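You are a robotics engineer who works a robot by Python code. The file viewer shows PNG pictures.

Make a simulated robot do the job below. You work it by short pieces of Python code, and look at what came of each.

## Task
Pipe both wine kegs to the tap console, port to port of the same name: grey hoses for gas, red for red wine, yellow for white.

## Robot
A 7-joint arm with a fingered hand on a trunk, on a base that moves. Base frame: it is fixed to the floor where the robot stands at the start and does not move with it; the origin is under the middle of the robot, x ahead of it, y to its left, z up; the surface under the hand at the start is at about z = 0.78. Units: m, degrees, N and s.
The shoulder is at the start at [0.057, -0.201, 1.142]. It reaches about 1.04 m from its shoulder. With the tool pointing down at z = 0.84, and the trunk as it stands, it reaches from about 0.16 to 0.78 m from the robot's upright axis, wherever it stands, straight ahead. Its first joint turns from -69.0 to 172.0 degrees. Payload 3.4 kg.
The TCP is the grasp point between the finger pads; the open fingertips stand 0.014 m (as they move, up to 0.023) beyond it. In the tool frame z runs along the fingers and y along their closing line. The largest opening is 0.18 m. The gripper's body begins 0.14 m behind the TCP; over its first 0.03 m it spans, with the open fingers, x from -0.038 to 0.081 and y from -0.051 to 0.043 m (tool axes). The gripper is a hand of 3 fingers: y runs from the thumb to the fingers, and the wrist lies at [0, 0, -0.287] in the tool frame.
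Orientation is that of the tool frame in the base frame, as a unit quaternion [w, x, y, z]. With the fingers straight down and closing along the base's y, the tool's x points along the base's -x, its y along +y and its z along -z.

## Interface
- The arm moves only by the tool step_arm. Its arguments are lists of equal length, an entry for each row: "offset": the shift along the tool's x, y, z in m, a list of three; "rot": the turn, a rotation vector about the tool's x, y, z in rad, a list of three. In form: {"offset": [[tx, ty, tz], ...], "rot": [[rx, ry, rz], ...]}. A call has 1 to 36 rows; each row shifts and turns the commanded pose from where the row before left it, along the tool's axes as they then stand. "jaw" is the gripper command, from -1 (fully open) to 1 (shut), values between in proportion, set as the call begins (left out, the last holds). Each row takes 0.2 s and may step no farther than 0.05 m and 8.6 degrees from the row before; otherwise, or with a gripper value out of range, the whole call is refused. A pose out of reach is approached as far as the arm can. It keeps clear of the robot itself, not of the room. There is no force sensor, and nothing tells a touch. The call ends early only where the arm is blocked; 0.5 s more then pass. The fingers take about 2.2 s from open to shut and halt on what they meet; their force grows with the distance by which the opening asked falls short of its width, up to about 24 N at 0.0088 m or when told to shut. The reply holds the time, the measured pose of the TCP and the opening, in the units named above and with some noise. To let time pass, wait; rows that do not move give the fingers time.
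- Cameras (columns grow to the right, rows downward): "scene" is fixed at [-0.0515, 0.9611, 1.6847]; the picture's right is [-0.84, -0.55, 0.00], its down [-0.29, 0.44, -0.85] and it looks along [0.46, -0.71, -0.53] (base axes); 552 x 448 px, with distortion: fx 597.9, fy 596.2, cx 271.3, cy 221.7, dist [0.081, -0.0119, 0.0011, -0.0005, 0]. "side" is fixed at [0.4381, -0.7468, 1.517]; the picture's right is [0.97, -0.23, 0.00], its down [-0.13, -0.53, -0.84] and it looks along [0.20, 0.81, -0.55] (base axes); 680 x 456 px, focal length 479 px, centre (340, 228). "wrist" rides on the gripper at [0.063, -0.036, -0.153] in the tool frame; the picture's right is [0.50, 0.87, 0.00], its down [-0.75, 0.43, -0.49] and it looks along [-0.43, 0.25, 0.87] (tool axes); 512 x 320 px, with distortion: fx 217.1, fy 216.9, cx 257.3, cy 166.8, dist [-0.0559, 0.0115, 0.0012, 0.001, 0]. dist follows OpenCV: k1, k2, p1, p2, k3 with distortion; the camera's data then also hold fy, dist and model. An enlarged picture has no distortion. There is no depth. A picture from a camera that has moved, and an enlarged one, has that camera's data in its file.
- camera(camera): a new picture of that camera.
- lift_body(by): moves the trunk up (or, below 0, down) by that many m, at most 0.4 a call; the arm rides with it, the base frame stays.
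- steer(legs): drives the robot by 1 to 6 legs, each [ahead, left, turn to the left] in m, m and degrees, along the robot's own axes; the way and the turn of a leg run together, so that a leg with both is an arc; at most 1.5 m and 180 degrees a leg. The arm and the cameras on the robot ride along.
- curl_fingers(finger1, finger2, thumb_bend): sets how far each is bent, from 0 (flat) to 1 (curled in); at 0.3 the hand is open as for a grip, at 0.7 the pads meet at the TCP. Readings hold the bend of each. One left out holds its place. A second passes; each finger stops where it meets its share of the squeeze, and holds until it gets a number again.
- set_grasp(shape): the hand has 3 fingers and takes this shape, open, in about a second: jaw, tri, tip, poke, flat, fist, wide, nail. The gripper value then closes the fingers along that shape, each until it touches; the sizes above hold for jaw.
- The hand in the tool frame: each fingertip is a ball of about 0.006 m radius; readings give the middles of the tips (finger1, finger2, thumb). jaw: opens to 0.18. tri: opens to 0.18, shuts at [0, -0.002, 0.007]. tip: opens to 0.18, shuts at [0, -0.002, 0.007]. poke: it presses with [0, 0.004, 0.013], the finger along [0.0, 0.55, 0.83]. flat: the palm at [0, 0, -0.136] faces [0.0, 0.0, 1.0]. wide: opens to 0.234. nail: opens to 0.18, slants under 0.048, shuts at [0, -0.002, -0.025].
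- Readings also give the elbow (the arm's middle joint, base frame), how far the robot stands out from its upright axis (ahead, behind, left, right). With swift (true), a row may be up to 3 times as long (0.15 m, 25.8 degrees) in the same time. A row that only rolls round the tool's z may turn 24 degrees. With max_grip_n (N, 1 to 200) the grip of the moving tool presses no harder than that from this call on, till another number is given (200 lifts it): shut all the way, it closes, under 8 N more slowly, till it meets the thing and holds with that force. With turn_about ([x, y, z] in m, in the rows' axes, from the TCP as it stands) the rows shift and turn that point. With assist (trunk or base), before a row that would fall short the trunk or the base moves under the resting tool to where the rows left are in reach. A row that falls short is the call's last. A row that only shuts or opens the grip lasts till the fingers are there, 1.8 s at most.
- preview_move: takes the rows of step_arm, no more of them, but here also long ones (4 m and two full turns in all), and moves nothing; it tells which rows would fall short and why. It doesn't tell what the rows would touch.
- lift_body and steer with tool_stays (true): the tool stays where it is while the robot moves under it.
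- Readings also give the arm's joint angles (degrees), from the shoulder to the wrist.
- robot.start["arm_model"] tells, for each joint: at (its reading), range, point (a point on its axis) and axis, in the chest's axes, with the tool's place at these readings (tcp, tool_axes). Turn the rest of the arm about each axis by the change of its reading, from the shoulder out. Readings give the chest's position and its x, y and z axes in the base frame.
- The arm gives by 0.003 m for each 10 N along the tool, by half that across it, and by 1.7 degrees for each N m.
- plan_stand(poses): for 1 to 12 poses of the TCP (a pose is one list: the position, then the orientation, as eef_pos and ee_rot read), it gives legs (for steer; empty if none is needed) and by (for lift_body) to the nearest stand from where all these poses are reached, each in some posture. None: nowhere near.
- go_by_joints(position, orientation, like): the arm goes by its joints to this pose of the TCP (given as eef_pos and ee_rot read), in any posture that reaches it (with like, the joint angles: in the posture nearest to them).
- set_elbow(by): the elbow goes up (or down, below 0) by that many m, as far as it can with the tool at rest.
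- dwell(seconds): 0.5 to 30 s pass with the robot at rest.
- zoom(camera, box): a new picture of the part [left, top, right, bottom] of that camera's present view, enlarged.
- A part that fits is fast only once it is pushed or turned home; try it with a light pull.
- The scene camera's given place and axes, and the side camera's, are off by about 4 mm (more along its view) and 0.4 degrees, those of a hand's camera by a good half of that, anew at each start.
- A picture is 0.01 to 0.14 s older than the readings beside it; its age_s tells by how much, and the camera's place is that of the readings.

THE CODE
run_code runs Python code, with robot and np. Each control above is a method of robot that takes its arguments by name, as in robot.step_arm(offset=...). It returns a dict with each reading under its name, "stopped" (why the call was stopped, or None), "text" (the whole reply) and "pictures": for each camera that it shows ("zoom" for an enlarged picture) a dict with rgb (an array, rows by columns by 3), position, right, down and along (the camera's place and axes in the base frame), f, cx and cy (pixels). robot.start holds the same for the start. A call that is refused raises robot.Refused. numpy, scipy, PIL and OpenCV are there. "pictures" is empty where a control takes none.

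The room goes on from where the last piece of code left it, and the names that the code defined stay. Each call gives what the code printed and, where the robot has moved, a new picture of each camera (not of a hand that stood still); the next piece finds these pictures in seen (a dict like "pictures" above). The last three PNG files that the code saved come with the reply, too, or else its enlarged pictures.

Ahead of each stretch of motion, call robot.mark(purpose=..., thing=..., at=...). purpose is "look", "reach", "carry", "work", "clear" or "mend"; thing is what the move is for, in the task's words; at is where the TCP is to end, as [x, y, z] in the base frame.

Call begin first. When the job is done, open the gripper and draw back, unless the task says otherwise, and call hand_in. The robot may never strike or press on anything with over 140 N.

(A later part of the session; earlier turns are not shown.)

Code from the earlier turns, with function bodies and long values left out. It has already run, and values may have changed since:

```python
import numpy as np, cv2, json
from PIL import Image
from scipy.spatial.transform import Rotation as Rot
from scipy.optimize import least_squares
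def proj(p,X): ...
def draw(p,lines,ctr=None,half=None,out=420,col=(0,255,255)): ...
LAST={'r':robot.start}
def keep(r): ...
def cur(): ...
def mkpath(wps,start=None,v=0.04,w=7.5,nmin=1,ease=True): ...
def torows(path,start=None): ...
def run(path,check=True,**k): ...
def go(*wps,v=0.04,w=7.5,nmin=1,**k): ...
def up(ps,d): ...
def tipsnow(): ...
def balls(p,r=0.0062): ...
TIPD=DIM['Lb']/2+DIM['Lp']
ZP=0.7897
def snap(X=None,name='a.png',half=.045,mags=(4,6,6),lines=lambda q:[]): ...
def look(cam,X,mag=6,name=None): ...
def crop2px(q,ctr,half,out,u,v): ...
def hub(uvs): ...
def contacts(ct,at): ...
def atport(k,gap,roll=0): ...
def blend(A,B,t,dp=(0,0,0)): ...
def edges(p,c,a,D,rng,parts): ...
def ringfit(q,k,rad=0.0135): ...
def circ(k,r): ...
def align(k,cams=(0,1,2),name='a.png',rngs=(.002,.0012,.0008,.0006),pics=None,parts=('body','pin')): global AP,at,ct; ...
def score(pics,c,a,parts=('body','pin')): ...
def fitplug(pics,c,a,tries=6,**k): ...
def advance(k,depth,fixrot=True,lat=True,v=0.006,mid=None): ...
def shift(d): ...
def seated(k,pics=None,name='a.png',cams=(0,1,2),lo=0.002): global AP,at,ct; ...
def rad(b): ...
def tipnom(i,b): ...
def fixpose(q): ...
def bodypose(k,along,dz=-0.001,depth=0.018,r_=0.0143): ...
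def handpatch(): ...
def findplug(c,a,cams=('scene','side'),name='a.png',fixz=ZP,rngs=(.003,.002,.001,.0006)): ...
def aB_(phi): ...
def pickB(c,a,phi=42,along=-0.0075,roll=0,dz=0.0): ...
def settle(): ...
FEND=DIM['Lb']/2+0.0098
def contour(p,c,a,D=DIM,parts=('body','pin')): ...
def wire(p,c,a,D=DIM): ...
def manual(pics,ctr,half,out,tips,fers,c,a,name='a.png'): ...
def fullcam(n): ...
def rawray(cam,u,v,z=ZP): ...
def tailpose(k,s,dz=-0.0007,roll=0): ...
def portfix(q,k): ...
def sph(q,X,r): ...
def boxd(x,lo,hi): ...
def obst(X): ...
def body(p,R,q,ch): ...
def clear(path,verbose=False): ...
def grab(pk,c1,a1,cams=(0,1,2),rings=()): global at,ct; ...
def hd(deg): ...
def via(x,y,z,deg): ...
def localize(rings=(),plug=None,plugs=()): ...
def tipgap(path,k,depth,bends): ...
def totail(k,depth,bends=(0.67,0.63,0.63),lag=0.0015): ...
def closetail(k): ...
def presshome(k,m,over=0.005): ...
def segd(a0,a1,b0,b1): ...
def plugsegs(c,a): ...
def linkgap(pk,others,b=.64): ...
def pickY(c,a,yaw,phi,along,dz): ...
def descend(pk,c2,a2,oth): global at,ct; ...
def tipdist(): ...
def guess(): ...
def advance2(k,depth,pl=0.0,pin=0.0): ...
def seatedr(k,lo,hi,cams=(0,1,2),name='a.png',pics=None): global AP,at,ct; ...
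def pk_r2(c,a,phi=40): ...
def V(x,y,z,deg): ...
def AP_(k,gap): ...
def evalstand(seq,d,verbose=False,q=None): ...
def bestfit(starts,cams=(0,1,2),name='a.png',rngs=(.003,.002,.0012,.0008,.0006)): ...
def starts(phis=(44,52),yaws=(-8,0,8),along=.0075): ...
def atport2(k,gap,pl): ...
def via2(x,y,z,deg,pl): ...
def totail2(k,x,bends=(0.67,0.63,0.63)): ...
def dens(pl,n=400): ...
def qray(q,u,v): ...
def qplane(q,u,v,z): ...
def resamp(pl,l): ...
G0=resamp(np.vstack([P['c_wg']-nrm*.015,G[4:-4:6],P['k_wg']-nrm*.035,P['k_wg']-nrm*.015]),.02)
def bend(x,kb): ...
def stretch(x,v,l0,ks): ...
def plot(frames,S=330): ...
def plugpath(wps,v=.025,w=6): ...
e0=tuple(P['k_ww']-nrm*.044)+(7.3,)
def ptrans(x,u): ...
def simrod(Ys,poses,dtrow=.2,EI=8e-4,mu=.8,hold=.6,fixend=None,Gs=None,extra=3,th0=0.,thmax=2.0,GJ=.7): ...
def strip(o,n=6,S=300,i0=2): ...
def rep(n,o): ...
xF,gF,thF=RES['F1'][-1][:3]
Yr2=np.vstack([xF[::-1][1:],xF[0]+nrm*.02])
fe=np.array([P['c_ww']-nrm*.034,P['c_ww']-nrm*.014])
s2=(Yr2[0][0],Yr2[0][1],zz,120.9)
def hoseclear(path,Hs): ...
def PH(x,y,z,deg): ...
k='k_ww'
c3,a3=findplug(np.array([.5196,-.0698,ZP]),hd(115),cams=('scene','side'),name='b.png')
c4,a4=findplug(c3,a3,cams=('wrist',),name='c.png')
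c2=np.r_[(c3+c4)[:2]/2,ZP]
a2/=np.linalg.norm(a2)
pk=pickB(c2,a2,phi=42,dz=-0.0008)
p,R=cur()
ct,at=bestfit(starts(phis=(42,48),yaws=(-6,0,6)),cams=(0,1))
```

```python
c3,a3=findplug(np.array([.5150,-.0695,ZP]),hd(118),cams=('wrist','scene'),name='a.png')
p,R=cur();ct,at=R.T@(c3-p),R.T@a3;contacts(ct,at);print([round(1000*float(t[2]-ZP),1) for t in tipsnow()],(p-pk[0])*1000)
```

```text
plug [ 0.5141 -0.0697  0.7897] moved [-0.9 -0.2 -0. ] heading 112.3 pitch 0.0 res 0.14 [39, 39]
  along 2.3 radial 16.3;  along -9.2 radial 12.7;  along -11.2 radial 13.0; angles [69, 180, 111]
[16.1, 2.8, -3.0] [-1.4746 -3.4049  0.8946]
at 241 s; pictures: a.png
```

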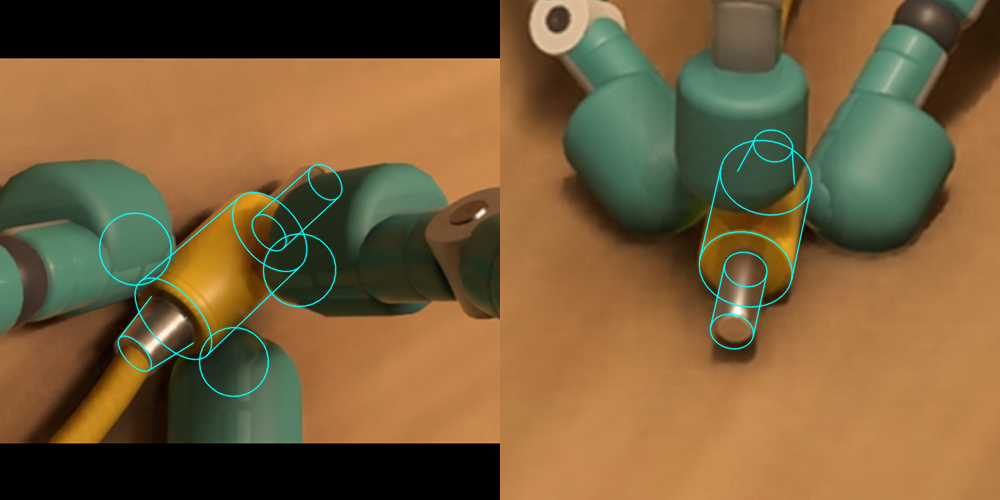

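```python
robot.mark(purpose='carry',thing='yellow hose plug to white keg WHITE WINE port',at=[float(v) for v in atport(k,0.012)[0]])
c0=cur();run([up(c0,z) for z in(.001,.002,.003,.005,.009,.015,.020,.023)]);tipdist()
settle();ct,at=bestfit(starts(phis=(40,48),yaws=(-6,0,6),along=.0095));contacts(ct,at)
```

```text
8 rows; err mm [ 1.2  4.  -3.2] deg [ 0.13 -0.06  0.07] stopped None
bend [0.67, 0.67, 0.67] tips [[0.0115, 0.0068, 0.0071], [-0.0141, 0.0033, 0.008], [-0.0003, -0.0196, 0.0102]] tip distance 26.8
plug [ 0.5164 -0.0668  0.806 ] heading 110.6 pitch 9.1 in tool [-0.0025 -0.0032  0.0175] [0.6259 0.4656 0.6257] score 108.8 res 0.152 [34, 48, 44]
  along 6.9 radial 18.9;  along -10.2 radial 12.8;  along -10.8 radial 14.5; angles [73, 159, 86]
at 243 s; pictures: scene, wrist, side, a.png
```

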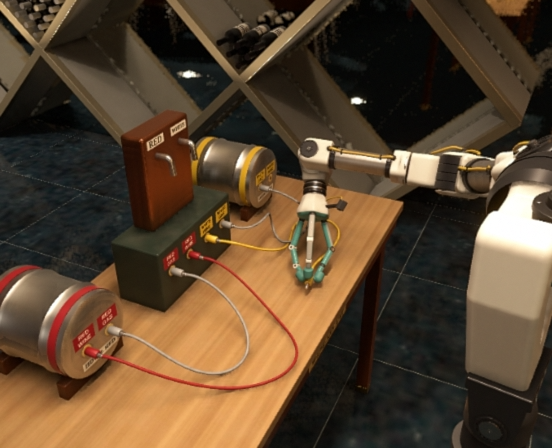

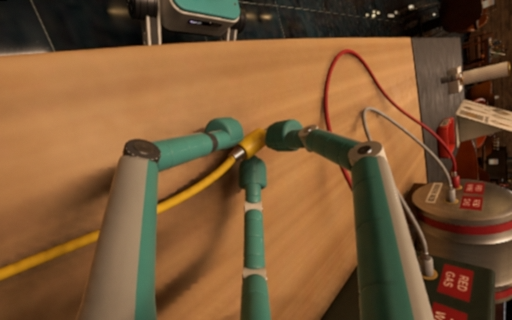

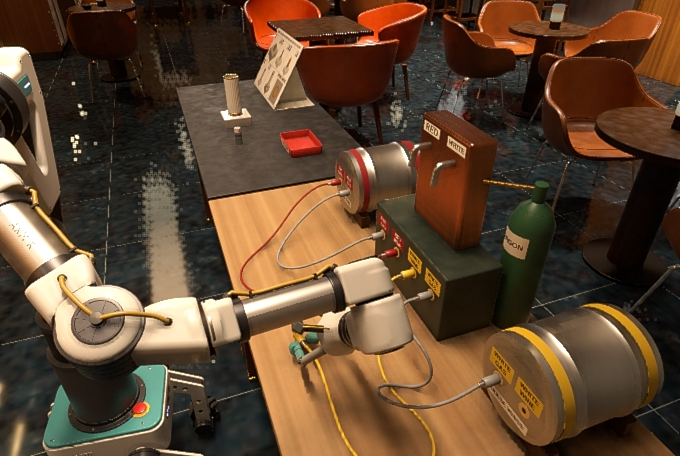

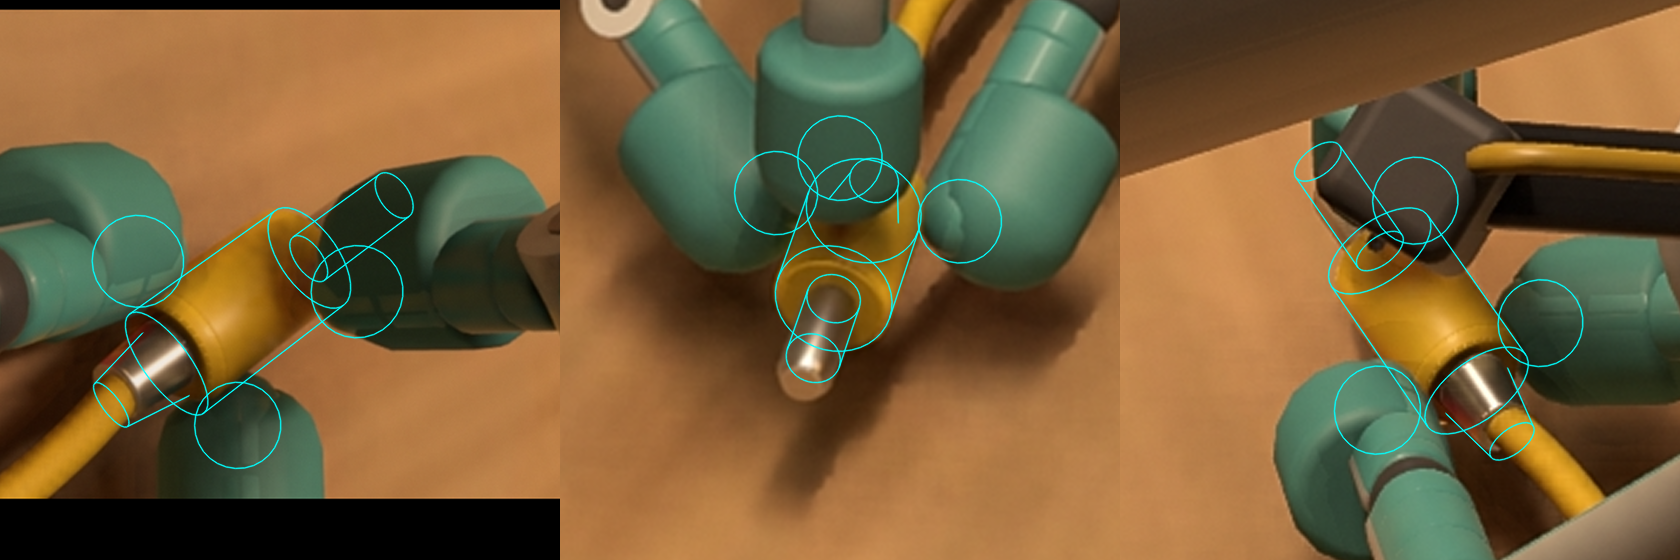

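```python
p,R=cur();ctr=p+R@ct
pics=[look(k_,ctr,m) for k_,m in zip(('wrist','scene','side'),(4,6,6))]
Image.fromarray(np.hstack([draw(q,[],ctr,.04,620) for q in pics])).save('a.png')
print(robot.dwell.__doc__ if False else '',LAST['r']['fingertips'])
```

```text
[[0.0115, 0.0068, 0.0071], [-0.0141, 0.0033, 0.008], [-0.0003, -0.0196, 0.0102]]
at 243 s; pictures: a.png
```

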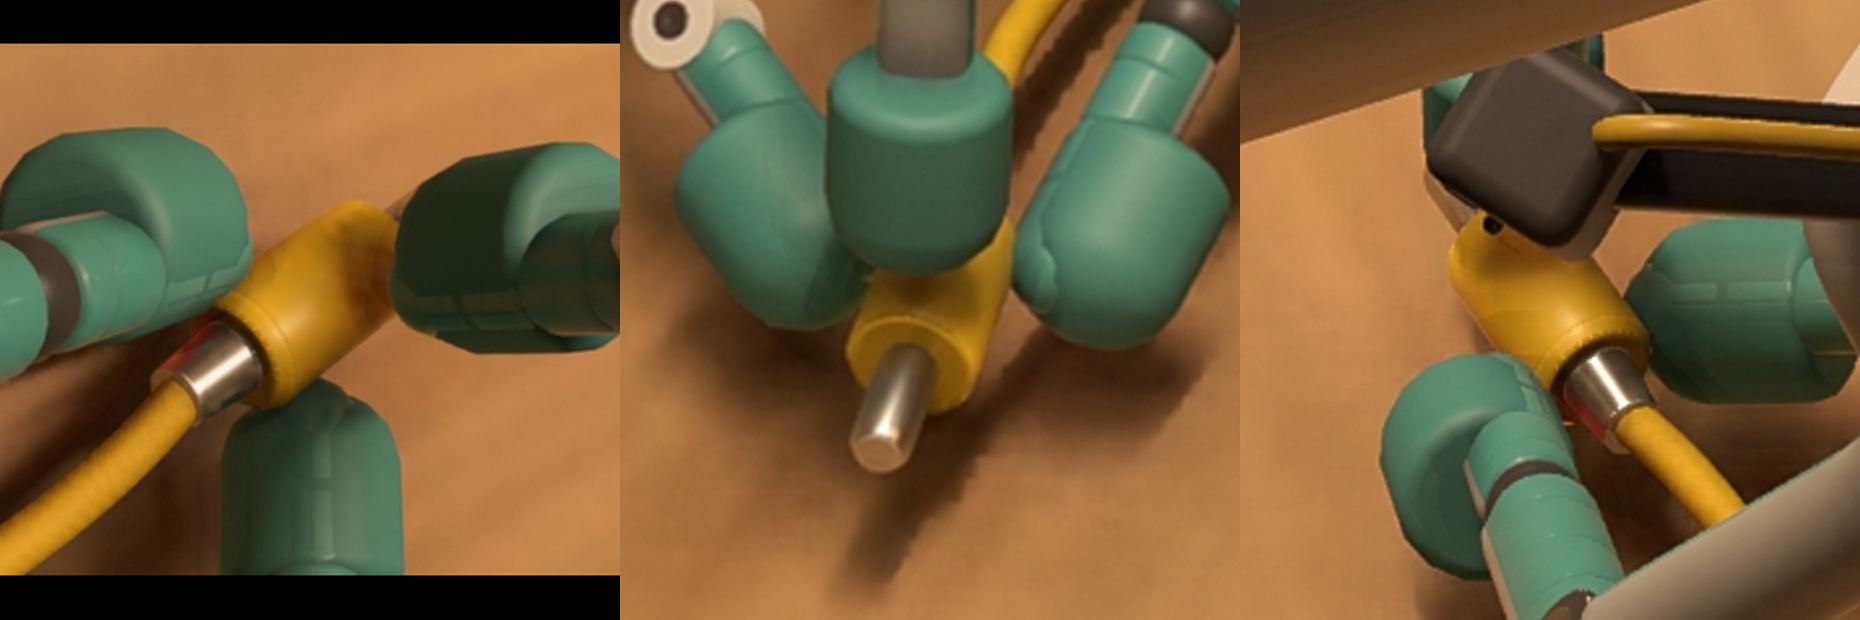

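```python
def ptsfit(pics,ctr,half,out,obs,c,a):
    def f(x):
        cc=x[:3];aa=x[3:]/np.linalg.norm(x[3:]);r=[(np.linalg.norm(x[3:])-1)*100]
        for i,s,uv in obs:
            q=pics[i];pxm=q['f']/((cc-q['position'])@q['along'])/1000;r+=list((proj(q,cc+aa*s)-crop2px(q,ctr,half,out,*uv))/pxm)
        return r
    s=least_squares(f,np.r_[c,a],x_scale=[.001]*3+[.03]*3);print(s.fun.round(1));return s.x[:3],s.x[3:]/np.linalg.norm(s.x[3:])
c5,a5=ptsfit(pics,ctr,.04,620,[(0,-FEND,(176,398)),(2,-FEND,(393,428)),(1,TIPD-.0005,(258,447)),(1,.0138,(292,362)),(0,-.0138,(232,356)),(2,-.0138,(362,378))],ctr,R@at)
print(c5,np.degrees(np.arctan2(a5[1],a5[0])),np.degrees(np.arcsin(a5[2])))
c6,a6,_,e,n=fitplug(pics,c5,a5,tries=1,rngs=(.001,.0006));print(c6,np.degrees(np.arctan2(a6[1],a6[0])),np.degrees(np.arcsin(a6[2])),e,n)
ct,at=R.T@(c6-p),R.T@a6;print(ct,at);contacts(ct,at)
Image.fromarray(np.hstack([draw(q,wire(q,c6,a6)+balls(q,.006),ctr,.04,620) for q in pics])).save('a.png')
print([round(1000*float(t[2]-c6[2]),1) for t in tipsnow()])
```

```text
[ 0.   0.1  0.5 -0.5  0.   0.  -0.1 -0.1  0.1  0.1  0.7 -0.8  0.2]
[ 0.5162 -0.0682  0.8071] 106.41008364130577 -1.4431980530396633
[ 0.5162 -0.0677  0.8069] 106.29097144101881 -3.269358792617923 0.12629902191309872 [38, 45, 48]
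[-0.002  -0.0036  0.0164] [0.4505 0.4517 0.7701]
  along 3.6 radial 19.1;  along -8.8 radial 13.6;  along -11.2 radial 13.1; angles [86, 174, 100]
[18.8, 0.4, -0.7]
at 243 s; pictures: a.png
```

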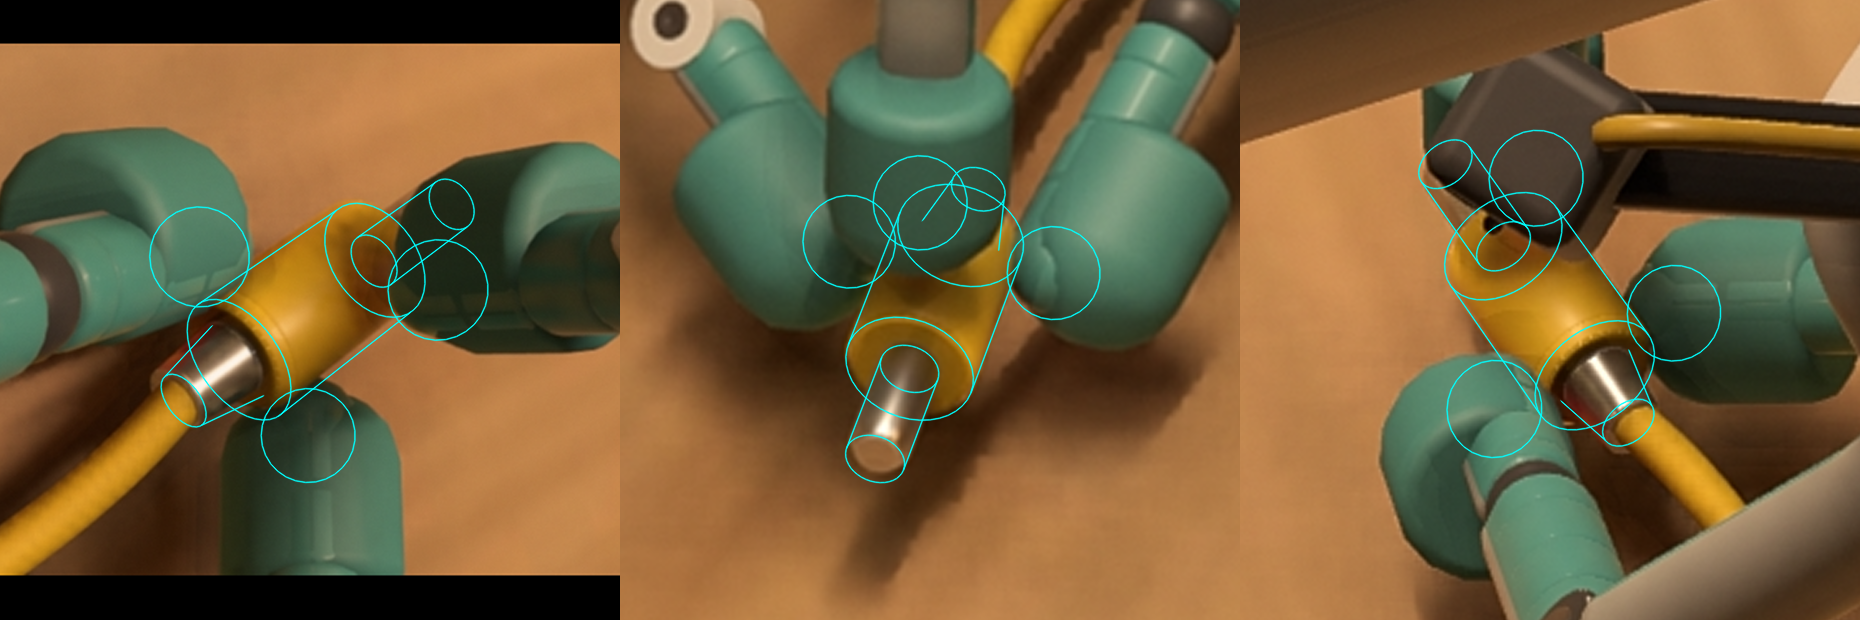

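```python
keep(robot.curl_fingers(finger1=0.69));tipdist()
settle();p,R=cur();pics=[look(k_,p+R@ct,m) for k_,m in zip(('wrist','scene','side'),(4,6,6))]
c6,a6,_,e,n=fitplug(pics,p+R@ct,R@at,tries=1,rngs=(.002,.001,.0006));print(c6,np.degrees(np.arctan2(a6[1],a6[0])),np.degrees(np.arcsin(a6[2])),e,n)
ct,at=R.T@(c6-p),R.T@a6;print(ct,at);contacts(ct,at)
Image.fromarray(np.hstack([draw(q,wire(q,c6,a6)+balls(q,.006),c6,.04,560) for q in pics])).save('a.png')
tg=atport(k,0.016)
path=mkpath([via2(.52,-.08,.845,102,2),via2(.535,-.2,.915,76,9),via2(.59,-.375,.93,34,9),via2(.70,-.40,.895,11,3),atport(k,.045),tg],v=.024,w=5.5);clear(path)
hoseclear(path+[atport(k,-.018)],dens(G0+np.sin(np.linspace(0,np.pi,len(G0)))[:,None]**2*[-.035,.04,.005],200))
o,r_=torows(path+[atport(k,-.012)]);print(len(path),robot.preview_move(offset=o,rot=r_)['text'])
```

```text
bend [0.69, 0.69, 0.68] tips [[0.0078, 0.0039, 0.0067], [-0.0074, 0.006, 0.0066], [-0.0003, -0.0178, 0.0105]] tip distance 25.1
[ 0.5166 -0.065   0.8008] 110.14110385947642 8.839243983830258 0.26711929048919214 [27, 32, 45]
[-0.0056 -0.0035  0.022 ] [0.6191 0.4712 0.6282]
  along 2.2 radial 21.5;  along -6.3 radial 17.0;  along -10.6 radial 15.8; angles [36, 98, 61]
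min clearance (0.03, 'J2_0', 'keg-1') at row 26 of 27 last (0.03, 'J2_0', 'keg-1') lowest arm part 0.118 q end [ 52.  56. -42.  66.  71. -54.  44.]
hose clearance (0.028, 'J2_2', 27) last (0.028, 'J2_2', 27)
27 every row is in reach
fingertips at the last pose, as now bent (base frame): [[0.803, -0.364, 0.898], [0.795, -0.375, 0.892], [0.788, -0.353, 0.883]]
at 244 s; pictures: scene, wrist, side, a.png
```

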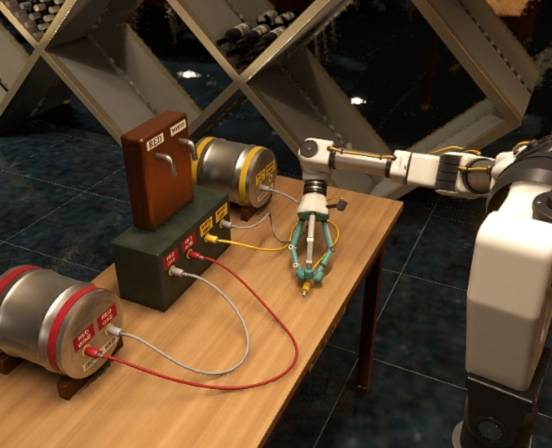

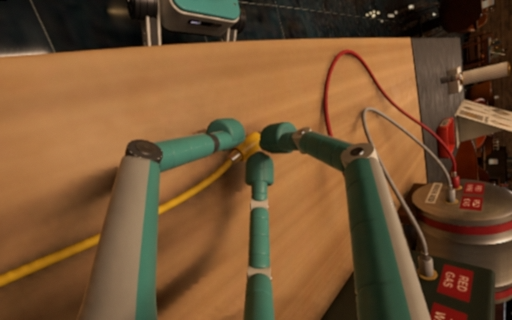

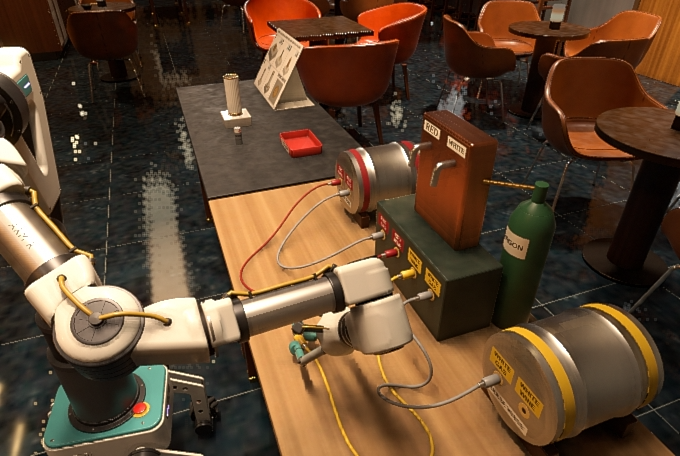

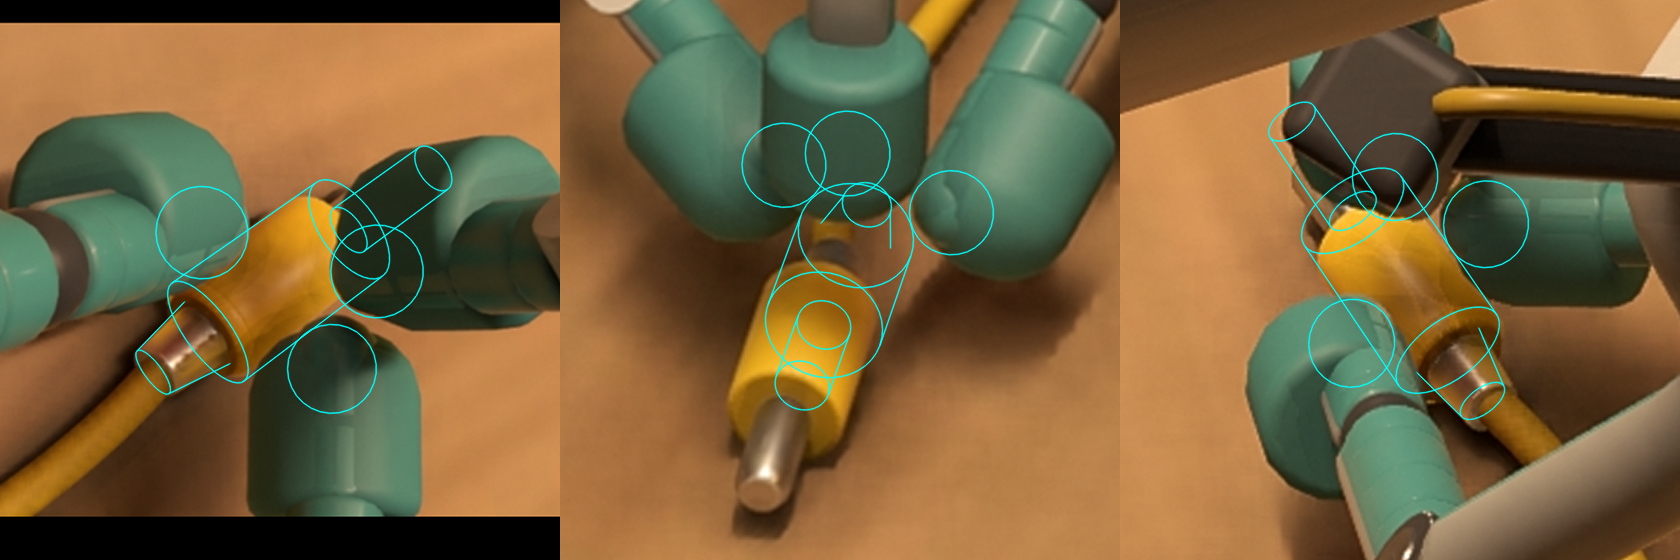

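```python
c3,a3=findplug(np.array([.520,-.066,ZP]),hd(108),cams=('scene','side'),name='b.png',rngs=(.005,.003,.002,.001,.0006))
c4,a4=findplug(c3,a3,cams=('wrist',),name='c.png')
```

```text
plug [ 0.5186 -0.0581  0.7896] moved [-1.4  7.9 -0.1] heading 109.5 pitch -0.1 res 0.082 [64, 54]
plug [ 0.5179 -0.0589  0.7897] moved [-0.7 -0.8  0.1] heading 109.0 pitch 0.0 res 0.051 [35]
at 244 s; pictures: b.png, c.png
```

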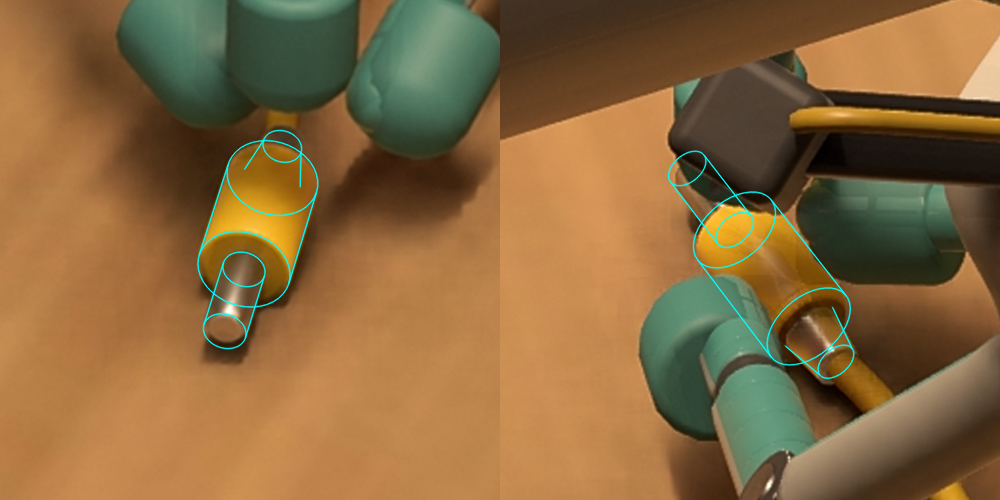

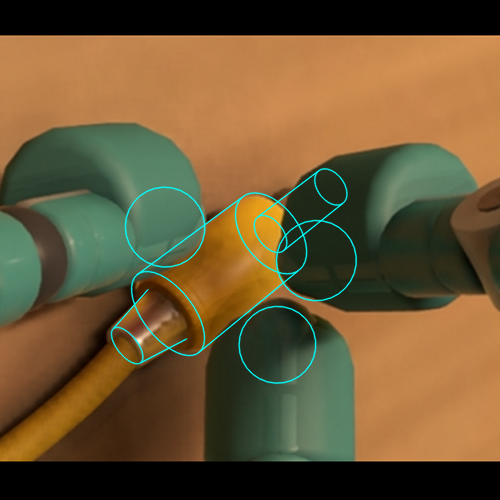

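```python
localize(plugs=[(np.r_[c3[:2],ZP],a3)])
c4,a4=findplug(c3,a3,cams=('wrist',),name='z.png')
c2=np.r_[(c3+c4)[:2]/2,ZP];a2=a3+a4;a2/=np.linalg.norm(a2)
pk=pickB(c2,a2,phi=42,along=-.0062,dz=-0.0007)
robot.mark(purpose='mend',thing='yellow hose plug that slipped: pick it up again',at=[float(v) for v in pk[0]])
h0=cur()[0][2]-pk[0][2];print(h0)
path=[blend(cur(),up(pk,h0),.5),up(pk,h0-.001),up(pk,h0-.004),up(pk,.008),up(pk,.003),pk]
r=run(path,jaw=0.68,max_grip_n=10);tipdist();localize(plugs=[(c2,a2)]);p,R=cur()
print('off target',((p-pk[0])*1000).round(1),'tip heights over axis',[round(1000*float(t[2]-ZP),1) for t in tipsnow()])
ct,at=R.T@(c2-p),R.T@a2;contacts(ct,at);snap(c2,lines=lambda q:wire(q,c2,a2));
```

```text
localize ['plug'] shift mm [0.7 0.5 0.4] sd [0.3 0.6 0.7] deg [ 0.01 -0.01 -0.01] cost 0.6
plug [ 0.5185 -0.0583  0.7897] moved [-0.1 -0.2  0.1] heading 109.1 pitch 0.0 res 0.064 [37]
0.020976893796061713
6 rows; err mm [-1.4 -0.7  0.8] deg [ 0.14  0.14 -0.03] stopped None
bend [0.64, 0.64, 0.64] tips [[0.0175, 0.0098, 0.0072], [-0.0179, 0.0102, 0.0075], [0.0009, -0.0213, 0.0069]] tip distance 36.7
localize ['plug'] shift mm [2.4 1.  1.2] sd [0.3 0.6 0.7] deg [ 0.01 -0.02 -0.01] cost 5.6
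off target [ 1.3 -0.3  1.8] tip heights over axis [22.1, -0.9, -0.0]
  along 12.1 radial 22.1;  along -8.0 radial 18.9;  along -8.0 radial 17.8; angles [90, 177, 92]
at 246 s; pictures: scene, wrist, side, z.png, a.png
```

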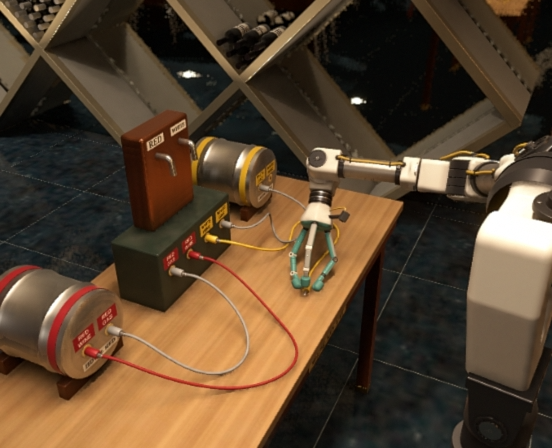

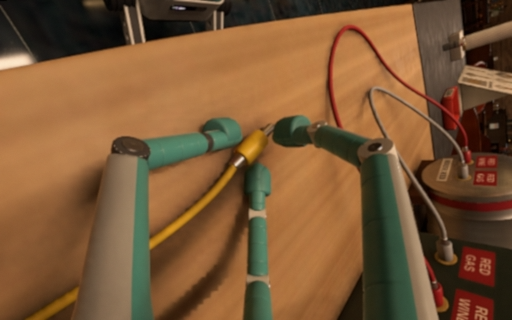

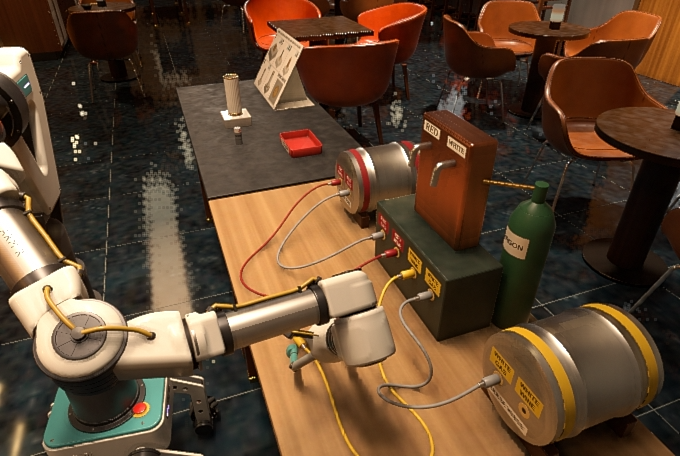

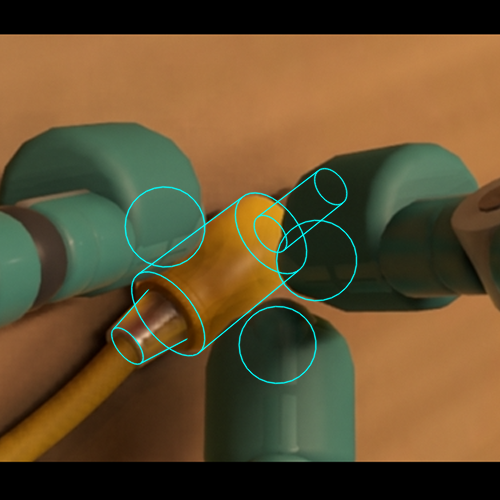

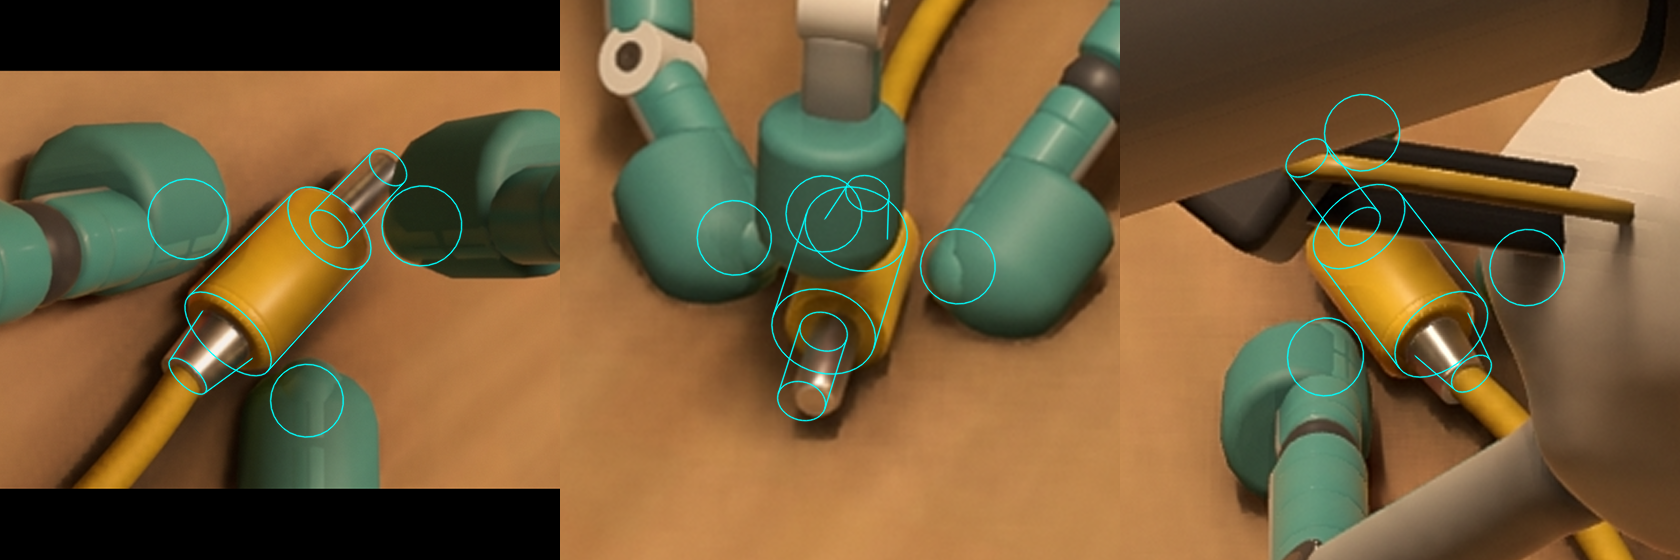

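```python
LAST['r']=dict(LAST['r']);LAST['r']['eef_pos']=list(np.array(LAST['r']['eef_pos'])-np.array([.0024,.001,.0012]))
c3,a3=findplug(c2-np.array([.002,.0008,0]),a2,cams=('scene','side'),name='b.png')
c2=np.r_[c3[:2],ZP];a2=a3
localize(plugs=[(c2,a2)],rings=['k_rw','k_rg']);p,R=cur()
pk=pickB(c2,a2,phi=42,along=-.0062,dz=-0.0007)
print('off target',((p-pk[0])*1000).round(1),'tip heights over axis',[round(1000*float(t[2]-ZP),1) for t in tipsnow()])
ct,at=R.T@(c2-p),R.T@a2;contacts(ct,at);snap(c2,lines=lambda q:wire(q,c2,a2),half=.035);
```

```text
plug [ 0.5167 -0.0588  0.7896] moved [ 0.1  0.2 -0.1] heading 109.2 pitch -0.1 res 0.09 [45, 56]
localize ['k_rw', 'k_rg', 'plug'] shift mm [0.8 1.3 0.7] sd [0.3 0.5 0.6] deg [-0.03  0.08  0.1 ] cost 2.8
off target [1.8 0.3 1.1] tip heights over axis [21.4, -1.6, -0.7]
  along 12.6 radial 21.4;  along -7.4 radial 19.6;  along -7.7 radial 17.1; angles [91, 173, 96]
at 246 s; pictures: b.png, a.png
```

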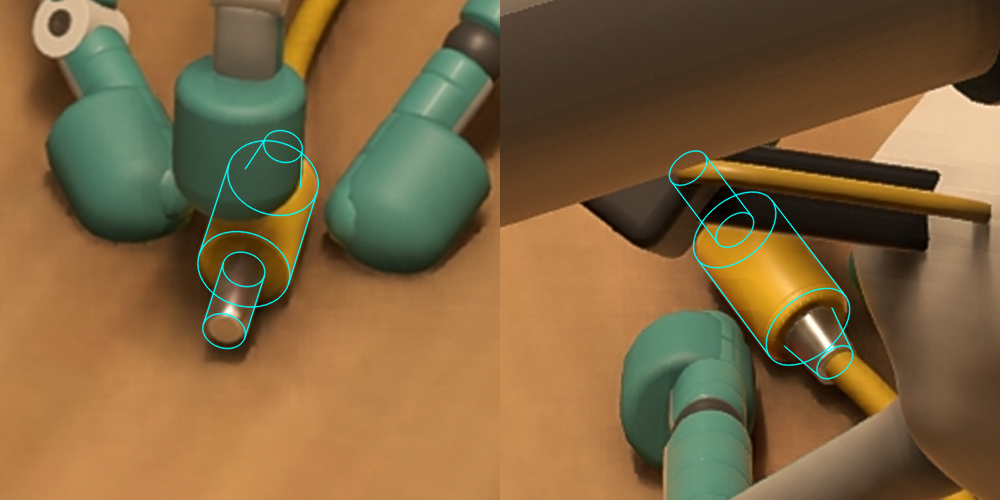

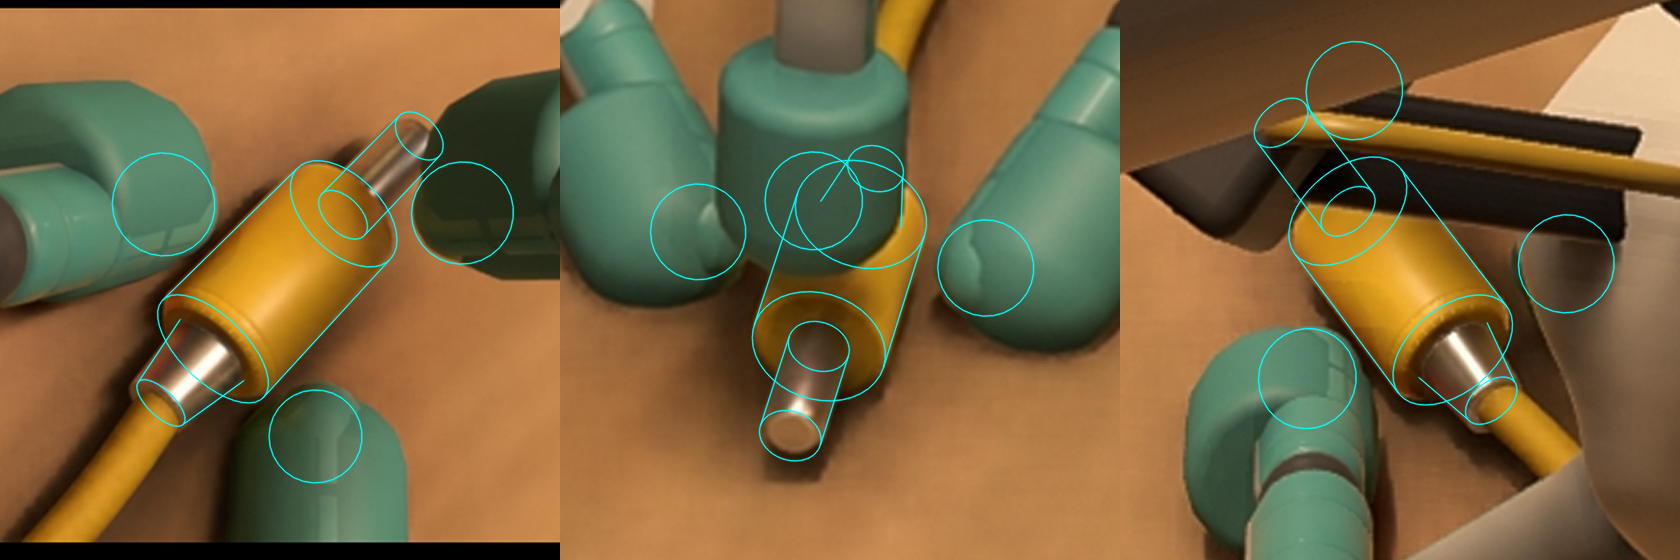

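```python
run([shift([-.0004,0,-.0013])])
keep(robot.curl_fingers(finger1=0.675,finger2=0.69,thumb_bend=0.71));tipdist()
c0=cur();run([up(c0,z) for z in(.001,.0017,.0025,.004,.008,.014,.019,.022)]);tipdist()
localize(rings=['k_rw','k_rg'])
ct,at=bestfit(starts(phis=(40,46),yaws=(-5,0,5),along=.007),cams=(0,1));contacts(ct,at)
```

```text
1 rows; err mm [-1.5 -0.5 -0.3] deg [-0.11  0.01 -0.15] stopped None
bend [0.67, 0.69, 0.66] tips [[0.0114, 0.0071, 0.0073], [-0.0085, 0.0058, 0.0069], [-0.0001, -0.0178, 0.009]] tip distance 25.1
8 rows; err mm [ 0.  -0.7 -1. ] deg [0.04 0.1  0.04] stopped None
bend [0.67, 0.69, 0.67] tips [[0.0114, 0.0071, 0.0073], [-0.0086, 0.0047, 0.0076], [0.0006, -0.0198, 0.0098]] tip distance 26.3
localize ['k_rw', 'k_rg'] shift mm [-0.6 -0.1 -1.5] sd [0.8 0.9 0.7] deg [0.28 0.26 0.14] cost 16.3
plug [ 0.5124 -0.0595  0.8106] heading 110.0 pitch 2.0 in tool [ 0.0006 -0.0047  0.012 ] [0.6011 0.3336 0.7262] score 71.2 res 0.147 [42, 43]
  along 7.0 radial 15.1;  along -5.6 radial 12.6;  along -6.6 radial 13.8; angles [68, 167, 125]
at 249 s; pictures: scene, wrist, side, a.png
```

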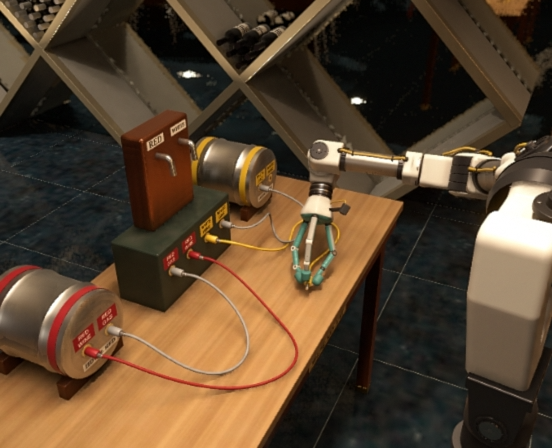

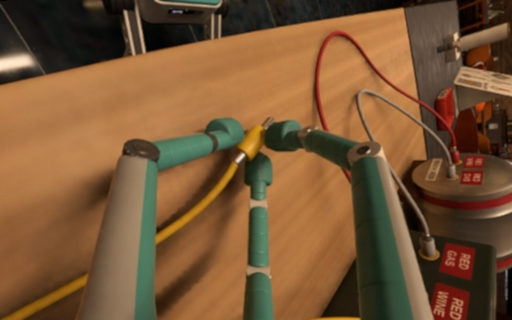

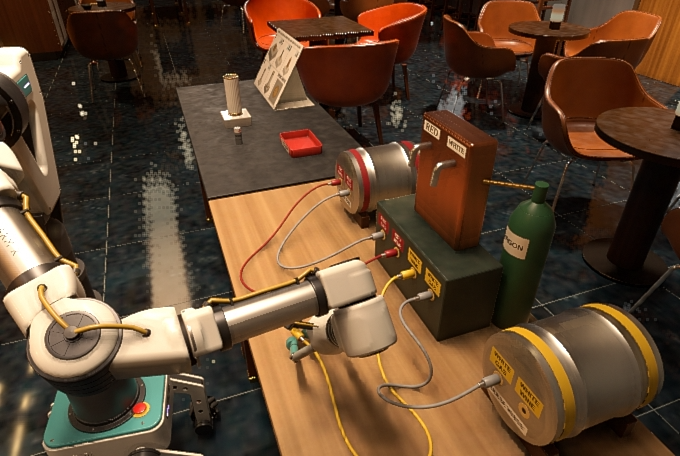

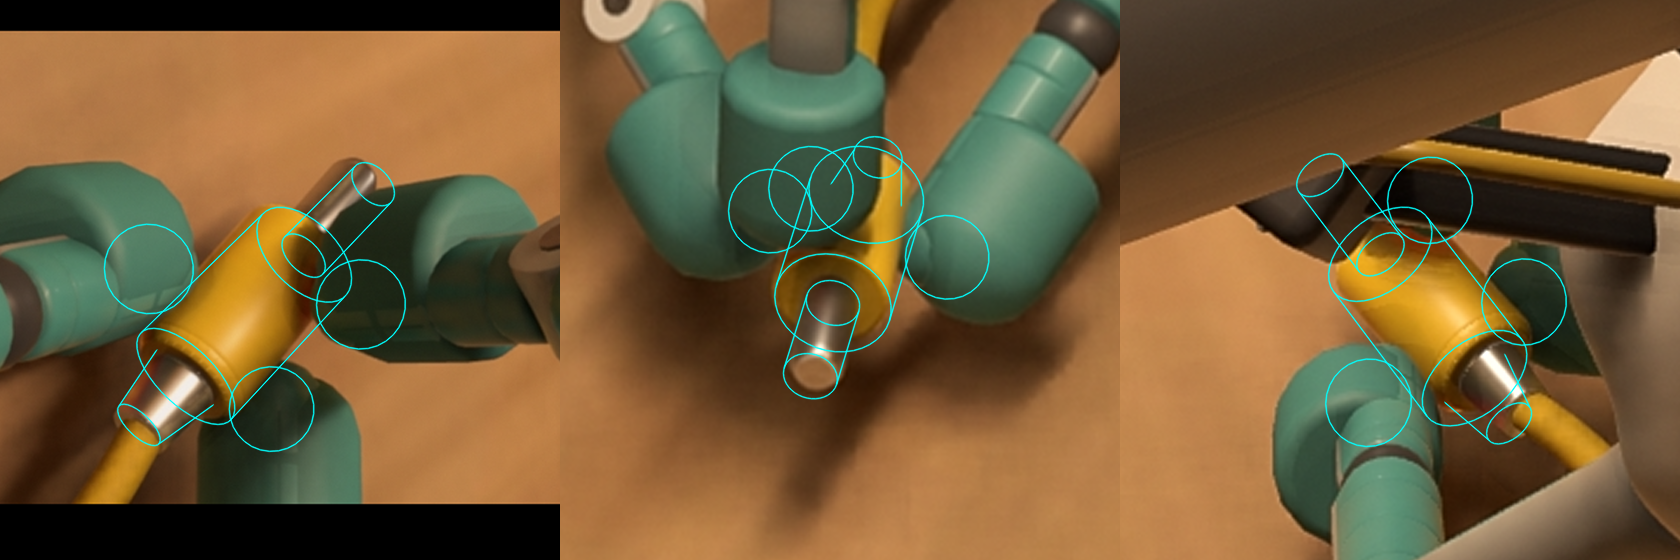

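```python
cC={'a':[s2,(.52,-.08,.845,104,2),(.535,-.2,.915,76,9),(.59,-.375,.93,34,9),(.70,-.40,.895,11,3),e0],
'b':[s2,(.52,-.085,.85,106,6),(.545,-.2,.93,84,18),(.61,-.36,.95,42,18),(.71,-.39,.905,14,7),e0],
'c':[s2,(.525,-.09,.85,104,6),(.57,-.2,.93,74,15),(.65,-.33,.945,34,14),(.73,-.38,.90,11,4),e0]}
rows=[]
for n,w in cC.items():
    o=simrod(Yr2,plugpath(w),fixend=fe,Gs=gF,th0=thF,GJ=-.7);rep(n,o);print([int(f[4]) for f in o]);rows.append(strip(o))
Image.fromarray(np.vstack(rows)).save('a.png')
```

```text
a 32 twist -96.0 max force (m of hose) 0.28 max curv 16.0 end curv 15.0 grey moved 0.001 0.005
[1, 4, 7, 8, 10, 11, 12, 12, 12, 12, 12, 12, 12, 11, 11, 10, 9, 9, 8, 6, 5, 4, 3, 2, 3, 4, 7, 13, 16, 15, 15, 0]
b 31 twist -96.0 max force (m of hose) 0.28 max curv 16.0 end curv 15.0 grey moved 0.001 0.005
[1, 3, 6, 8, 9, 11, 12, 12, 13, 13, 13, 13, 13, 12, 11, 10, 9, 8, 7, 6, 5, 4, 4, 4, 5, 8, 13, 16, 15, 15, 0]
c 29 twist -96.0 max force (m of hose) 0.28 max curv 16.0 end curv 15.0 grey moved 0.002 0.005
[1, 3, 6, 8, 9, 11, 12, 12, 13, 13, 13, 13, 12, 12, 11, 10, 9, 8, 7, 6, 6, 5, 6, 9, 14, 15, 15, 15, 0]
at 249 s; pictures: a.png
```

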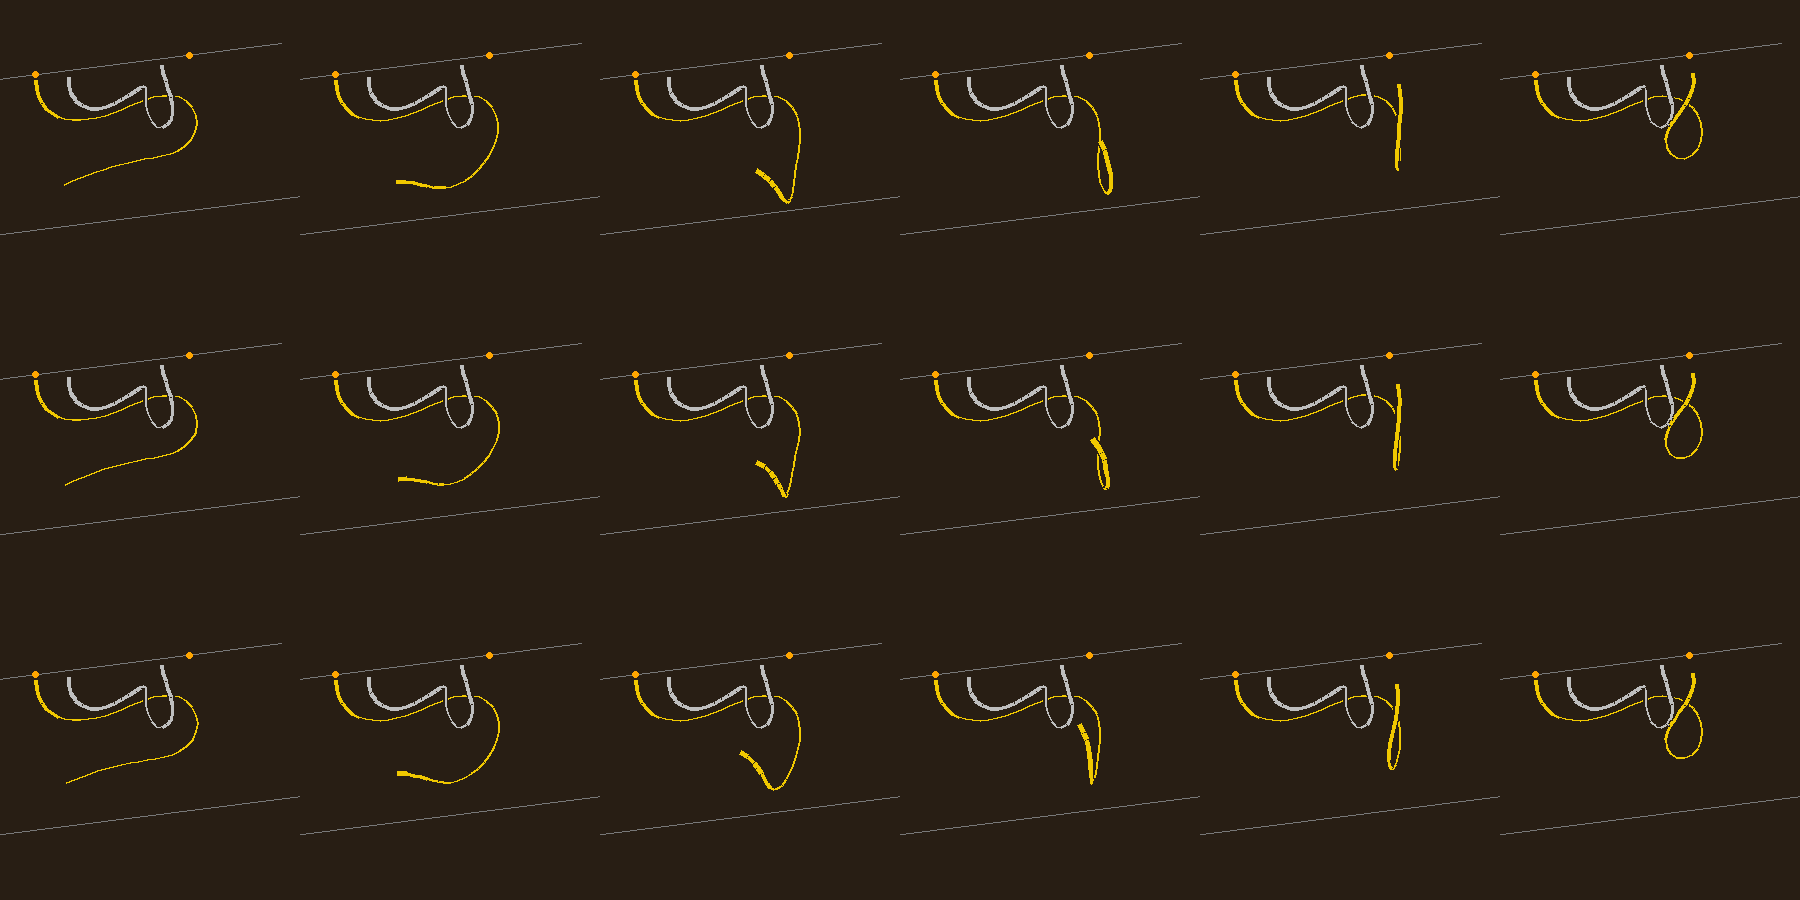

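```python
robot.mark(purpose='carry',thing='yellow hose plug to white keg WHITE WINE port',at=[float(v) for v in atport(k,0.014)[0]])
tg=atport(k,0.014)
path=mkpath([via2(.517,-.08,.848,101,4),via2(.545,-.2,.915,74,9),via2(.61,-.36,.93,34,9),via2(.71,-.39,.895,11,3),atport(k,.042),tg],v=.024,w=5.5);clear(path)
hoseclear(path+[atport(k,-.018)],dens(G0+np.sin(np.linspace(0,np.pi,len(G0)))[:,None]**2*[-.035,.04,.005],200))
run(path);tipdist()
localize([k,'k_wg'])
c_,a_=align(k,rngs=(.003,.002,.001,.0006));contacts(ct,at)
```

```text
min clearance (0.032, 'J2_0', 'keg-1') at row 24 of 25 last (0.032, 'J2_0', 'keg-1') lowest arm part 0.11 q end [ 44.  57. -36.  68.  72. -45.  49.]
hose clearance (0.023, 'J2_2', 25) last (0.023, 'J2_2', 25)
25 rows; err mm [-2.2  0.7  4.6] deg [-0.38 -0.36  0.09] stopped None
bend [0.67, 0.69, 0.67] tips [[0.0114, 0.0071, 0.0073], [-0.0082, 0.0035, 0.0068], [0.0006, -0.0202, 0.0109]] tip distance 25.6
localize ['k_ww', 'k_wg'] shift mm [ 1.  -0.6  0.6] sd [0.5 0.2 0.5] deg [ 0.02 -0.03 -0.06] cost 1.2
tip: depth -14.7 left 1.25 up 4.00 mm; yaw -0.6 pitch -1.0 res 0.073 [42, 42, 22] in tool [ 0.0008 -0.0062  0.013 ] [0.5805 0.3351 0.7421]
  along 6.4 radial 16.8;  along -6.6 radial 13.1;  along -6.4 radial 12.6; angles [60, 171, 130]
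at 256 s; pictures: scene, wrist, side, a.png
```

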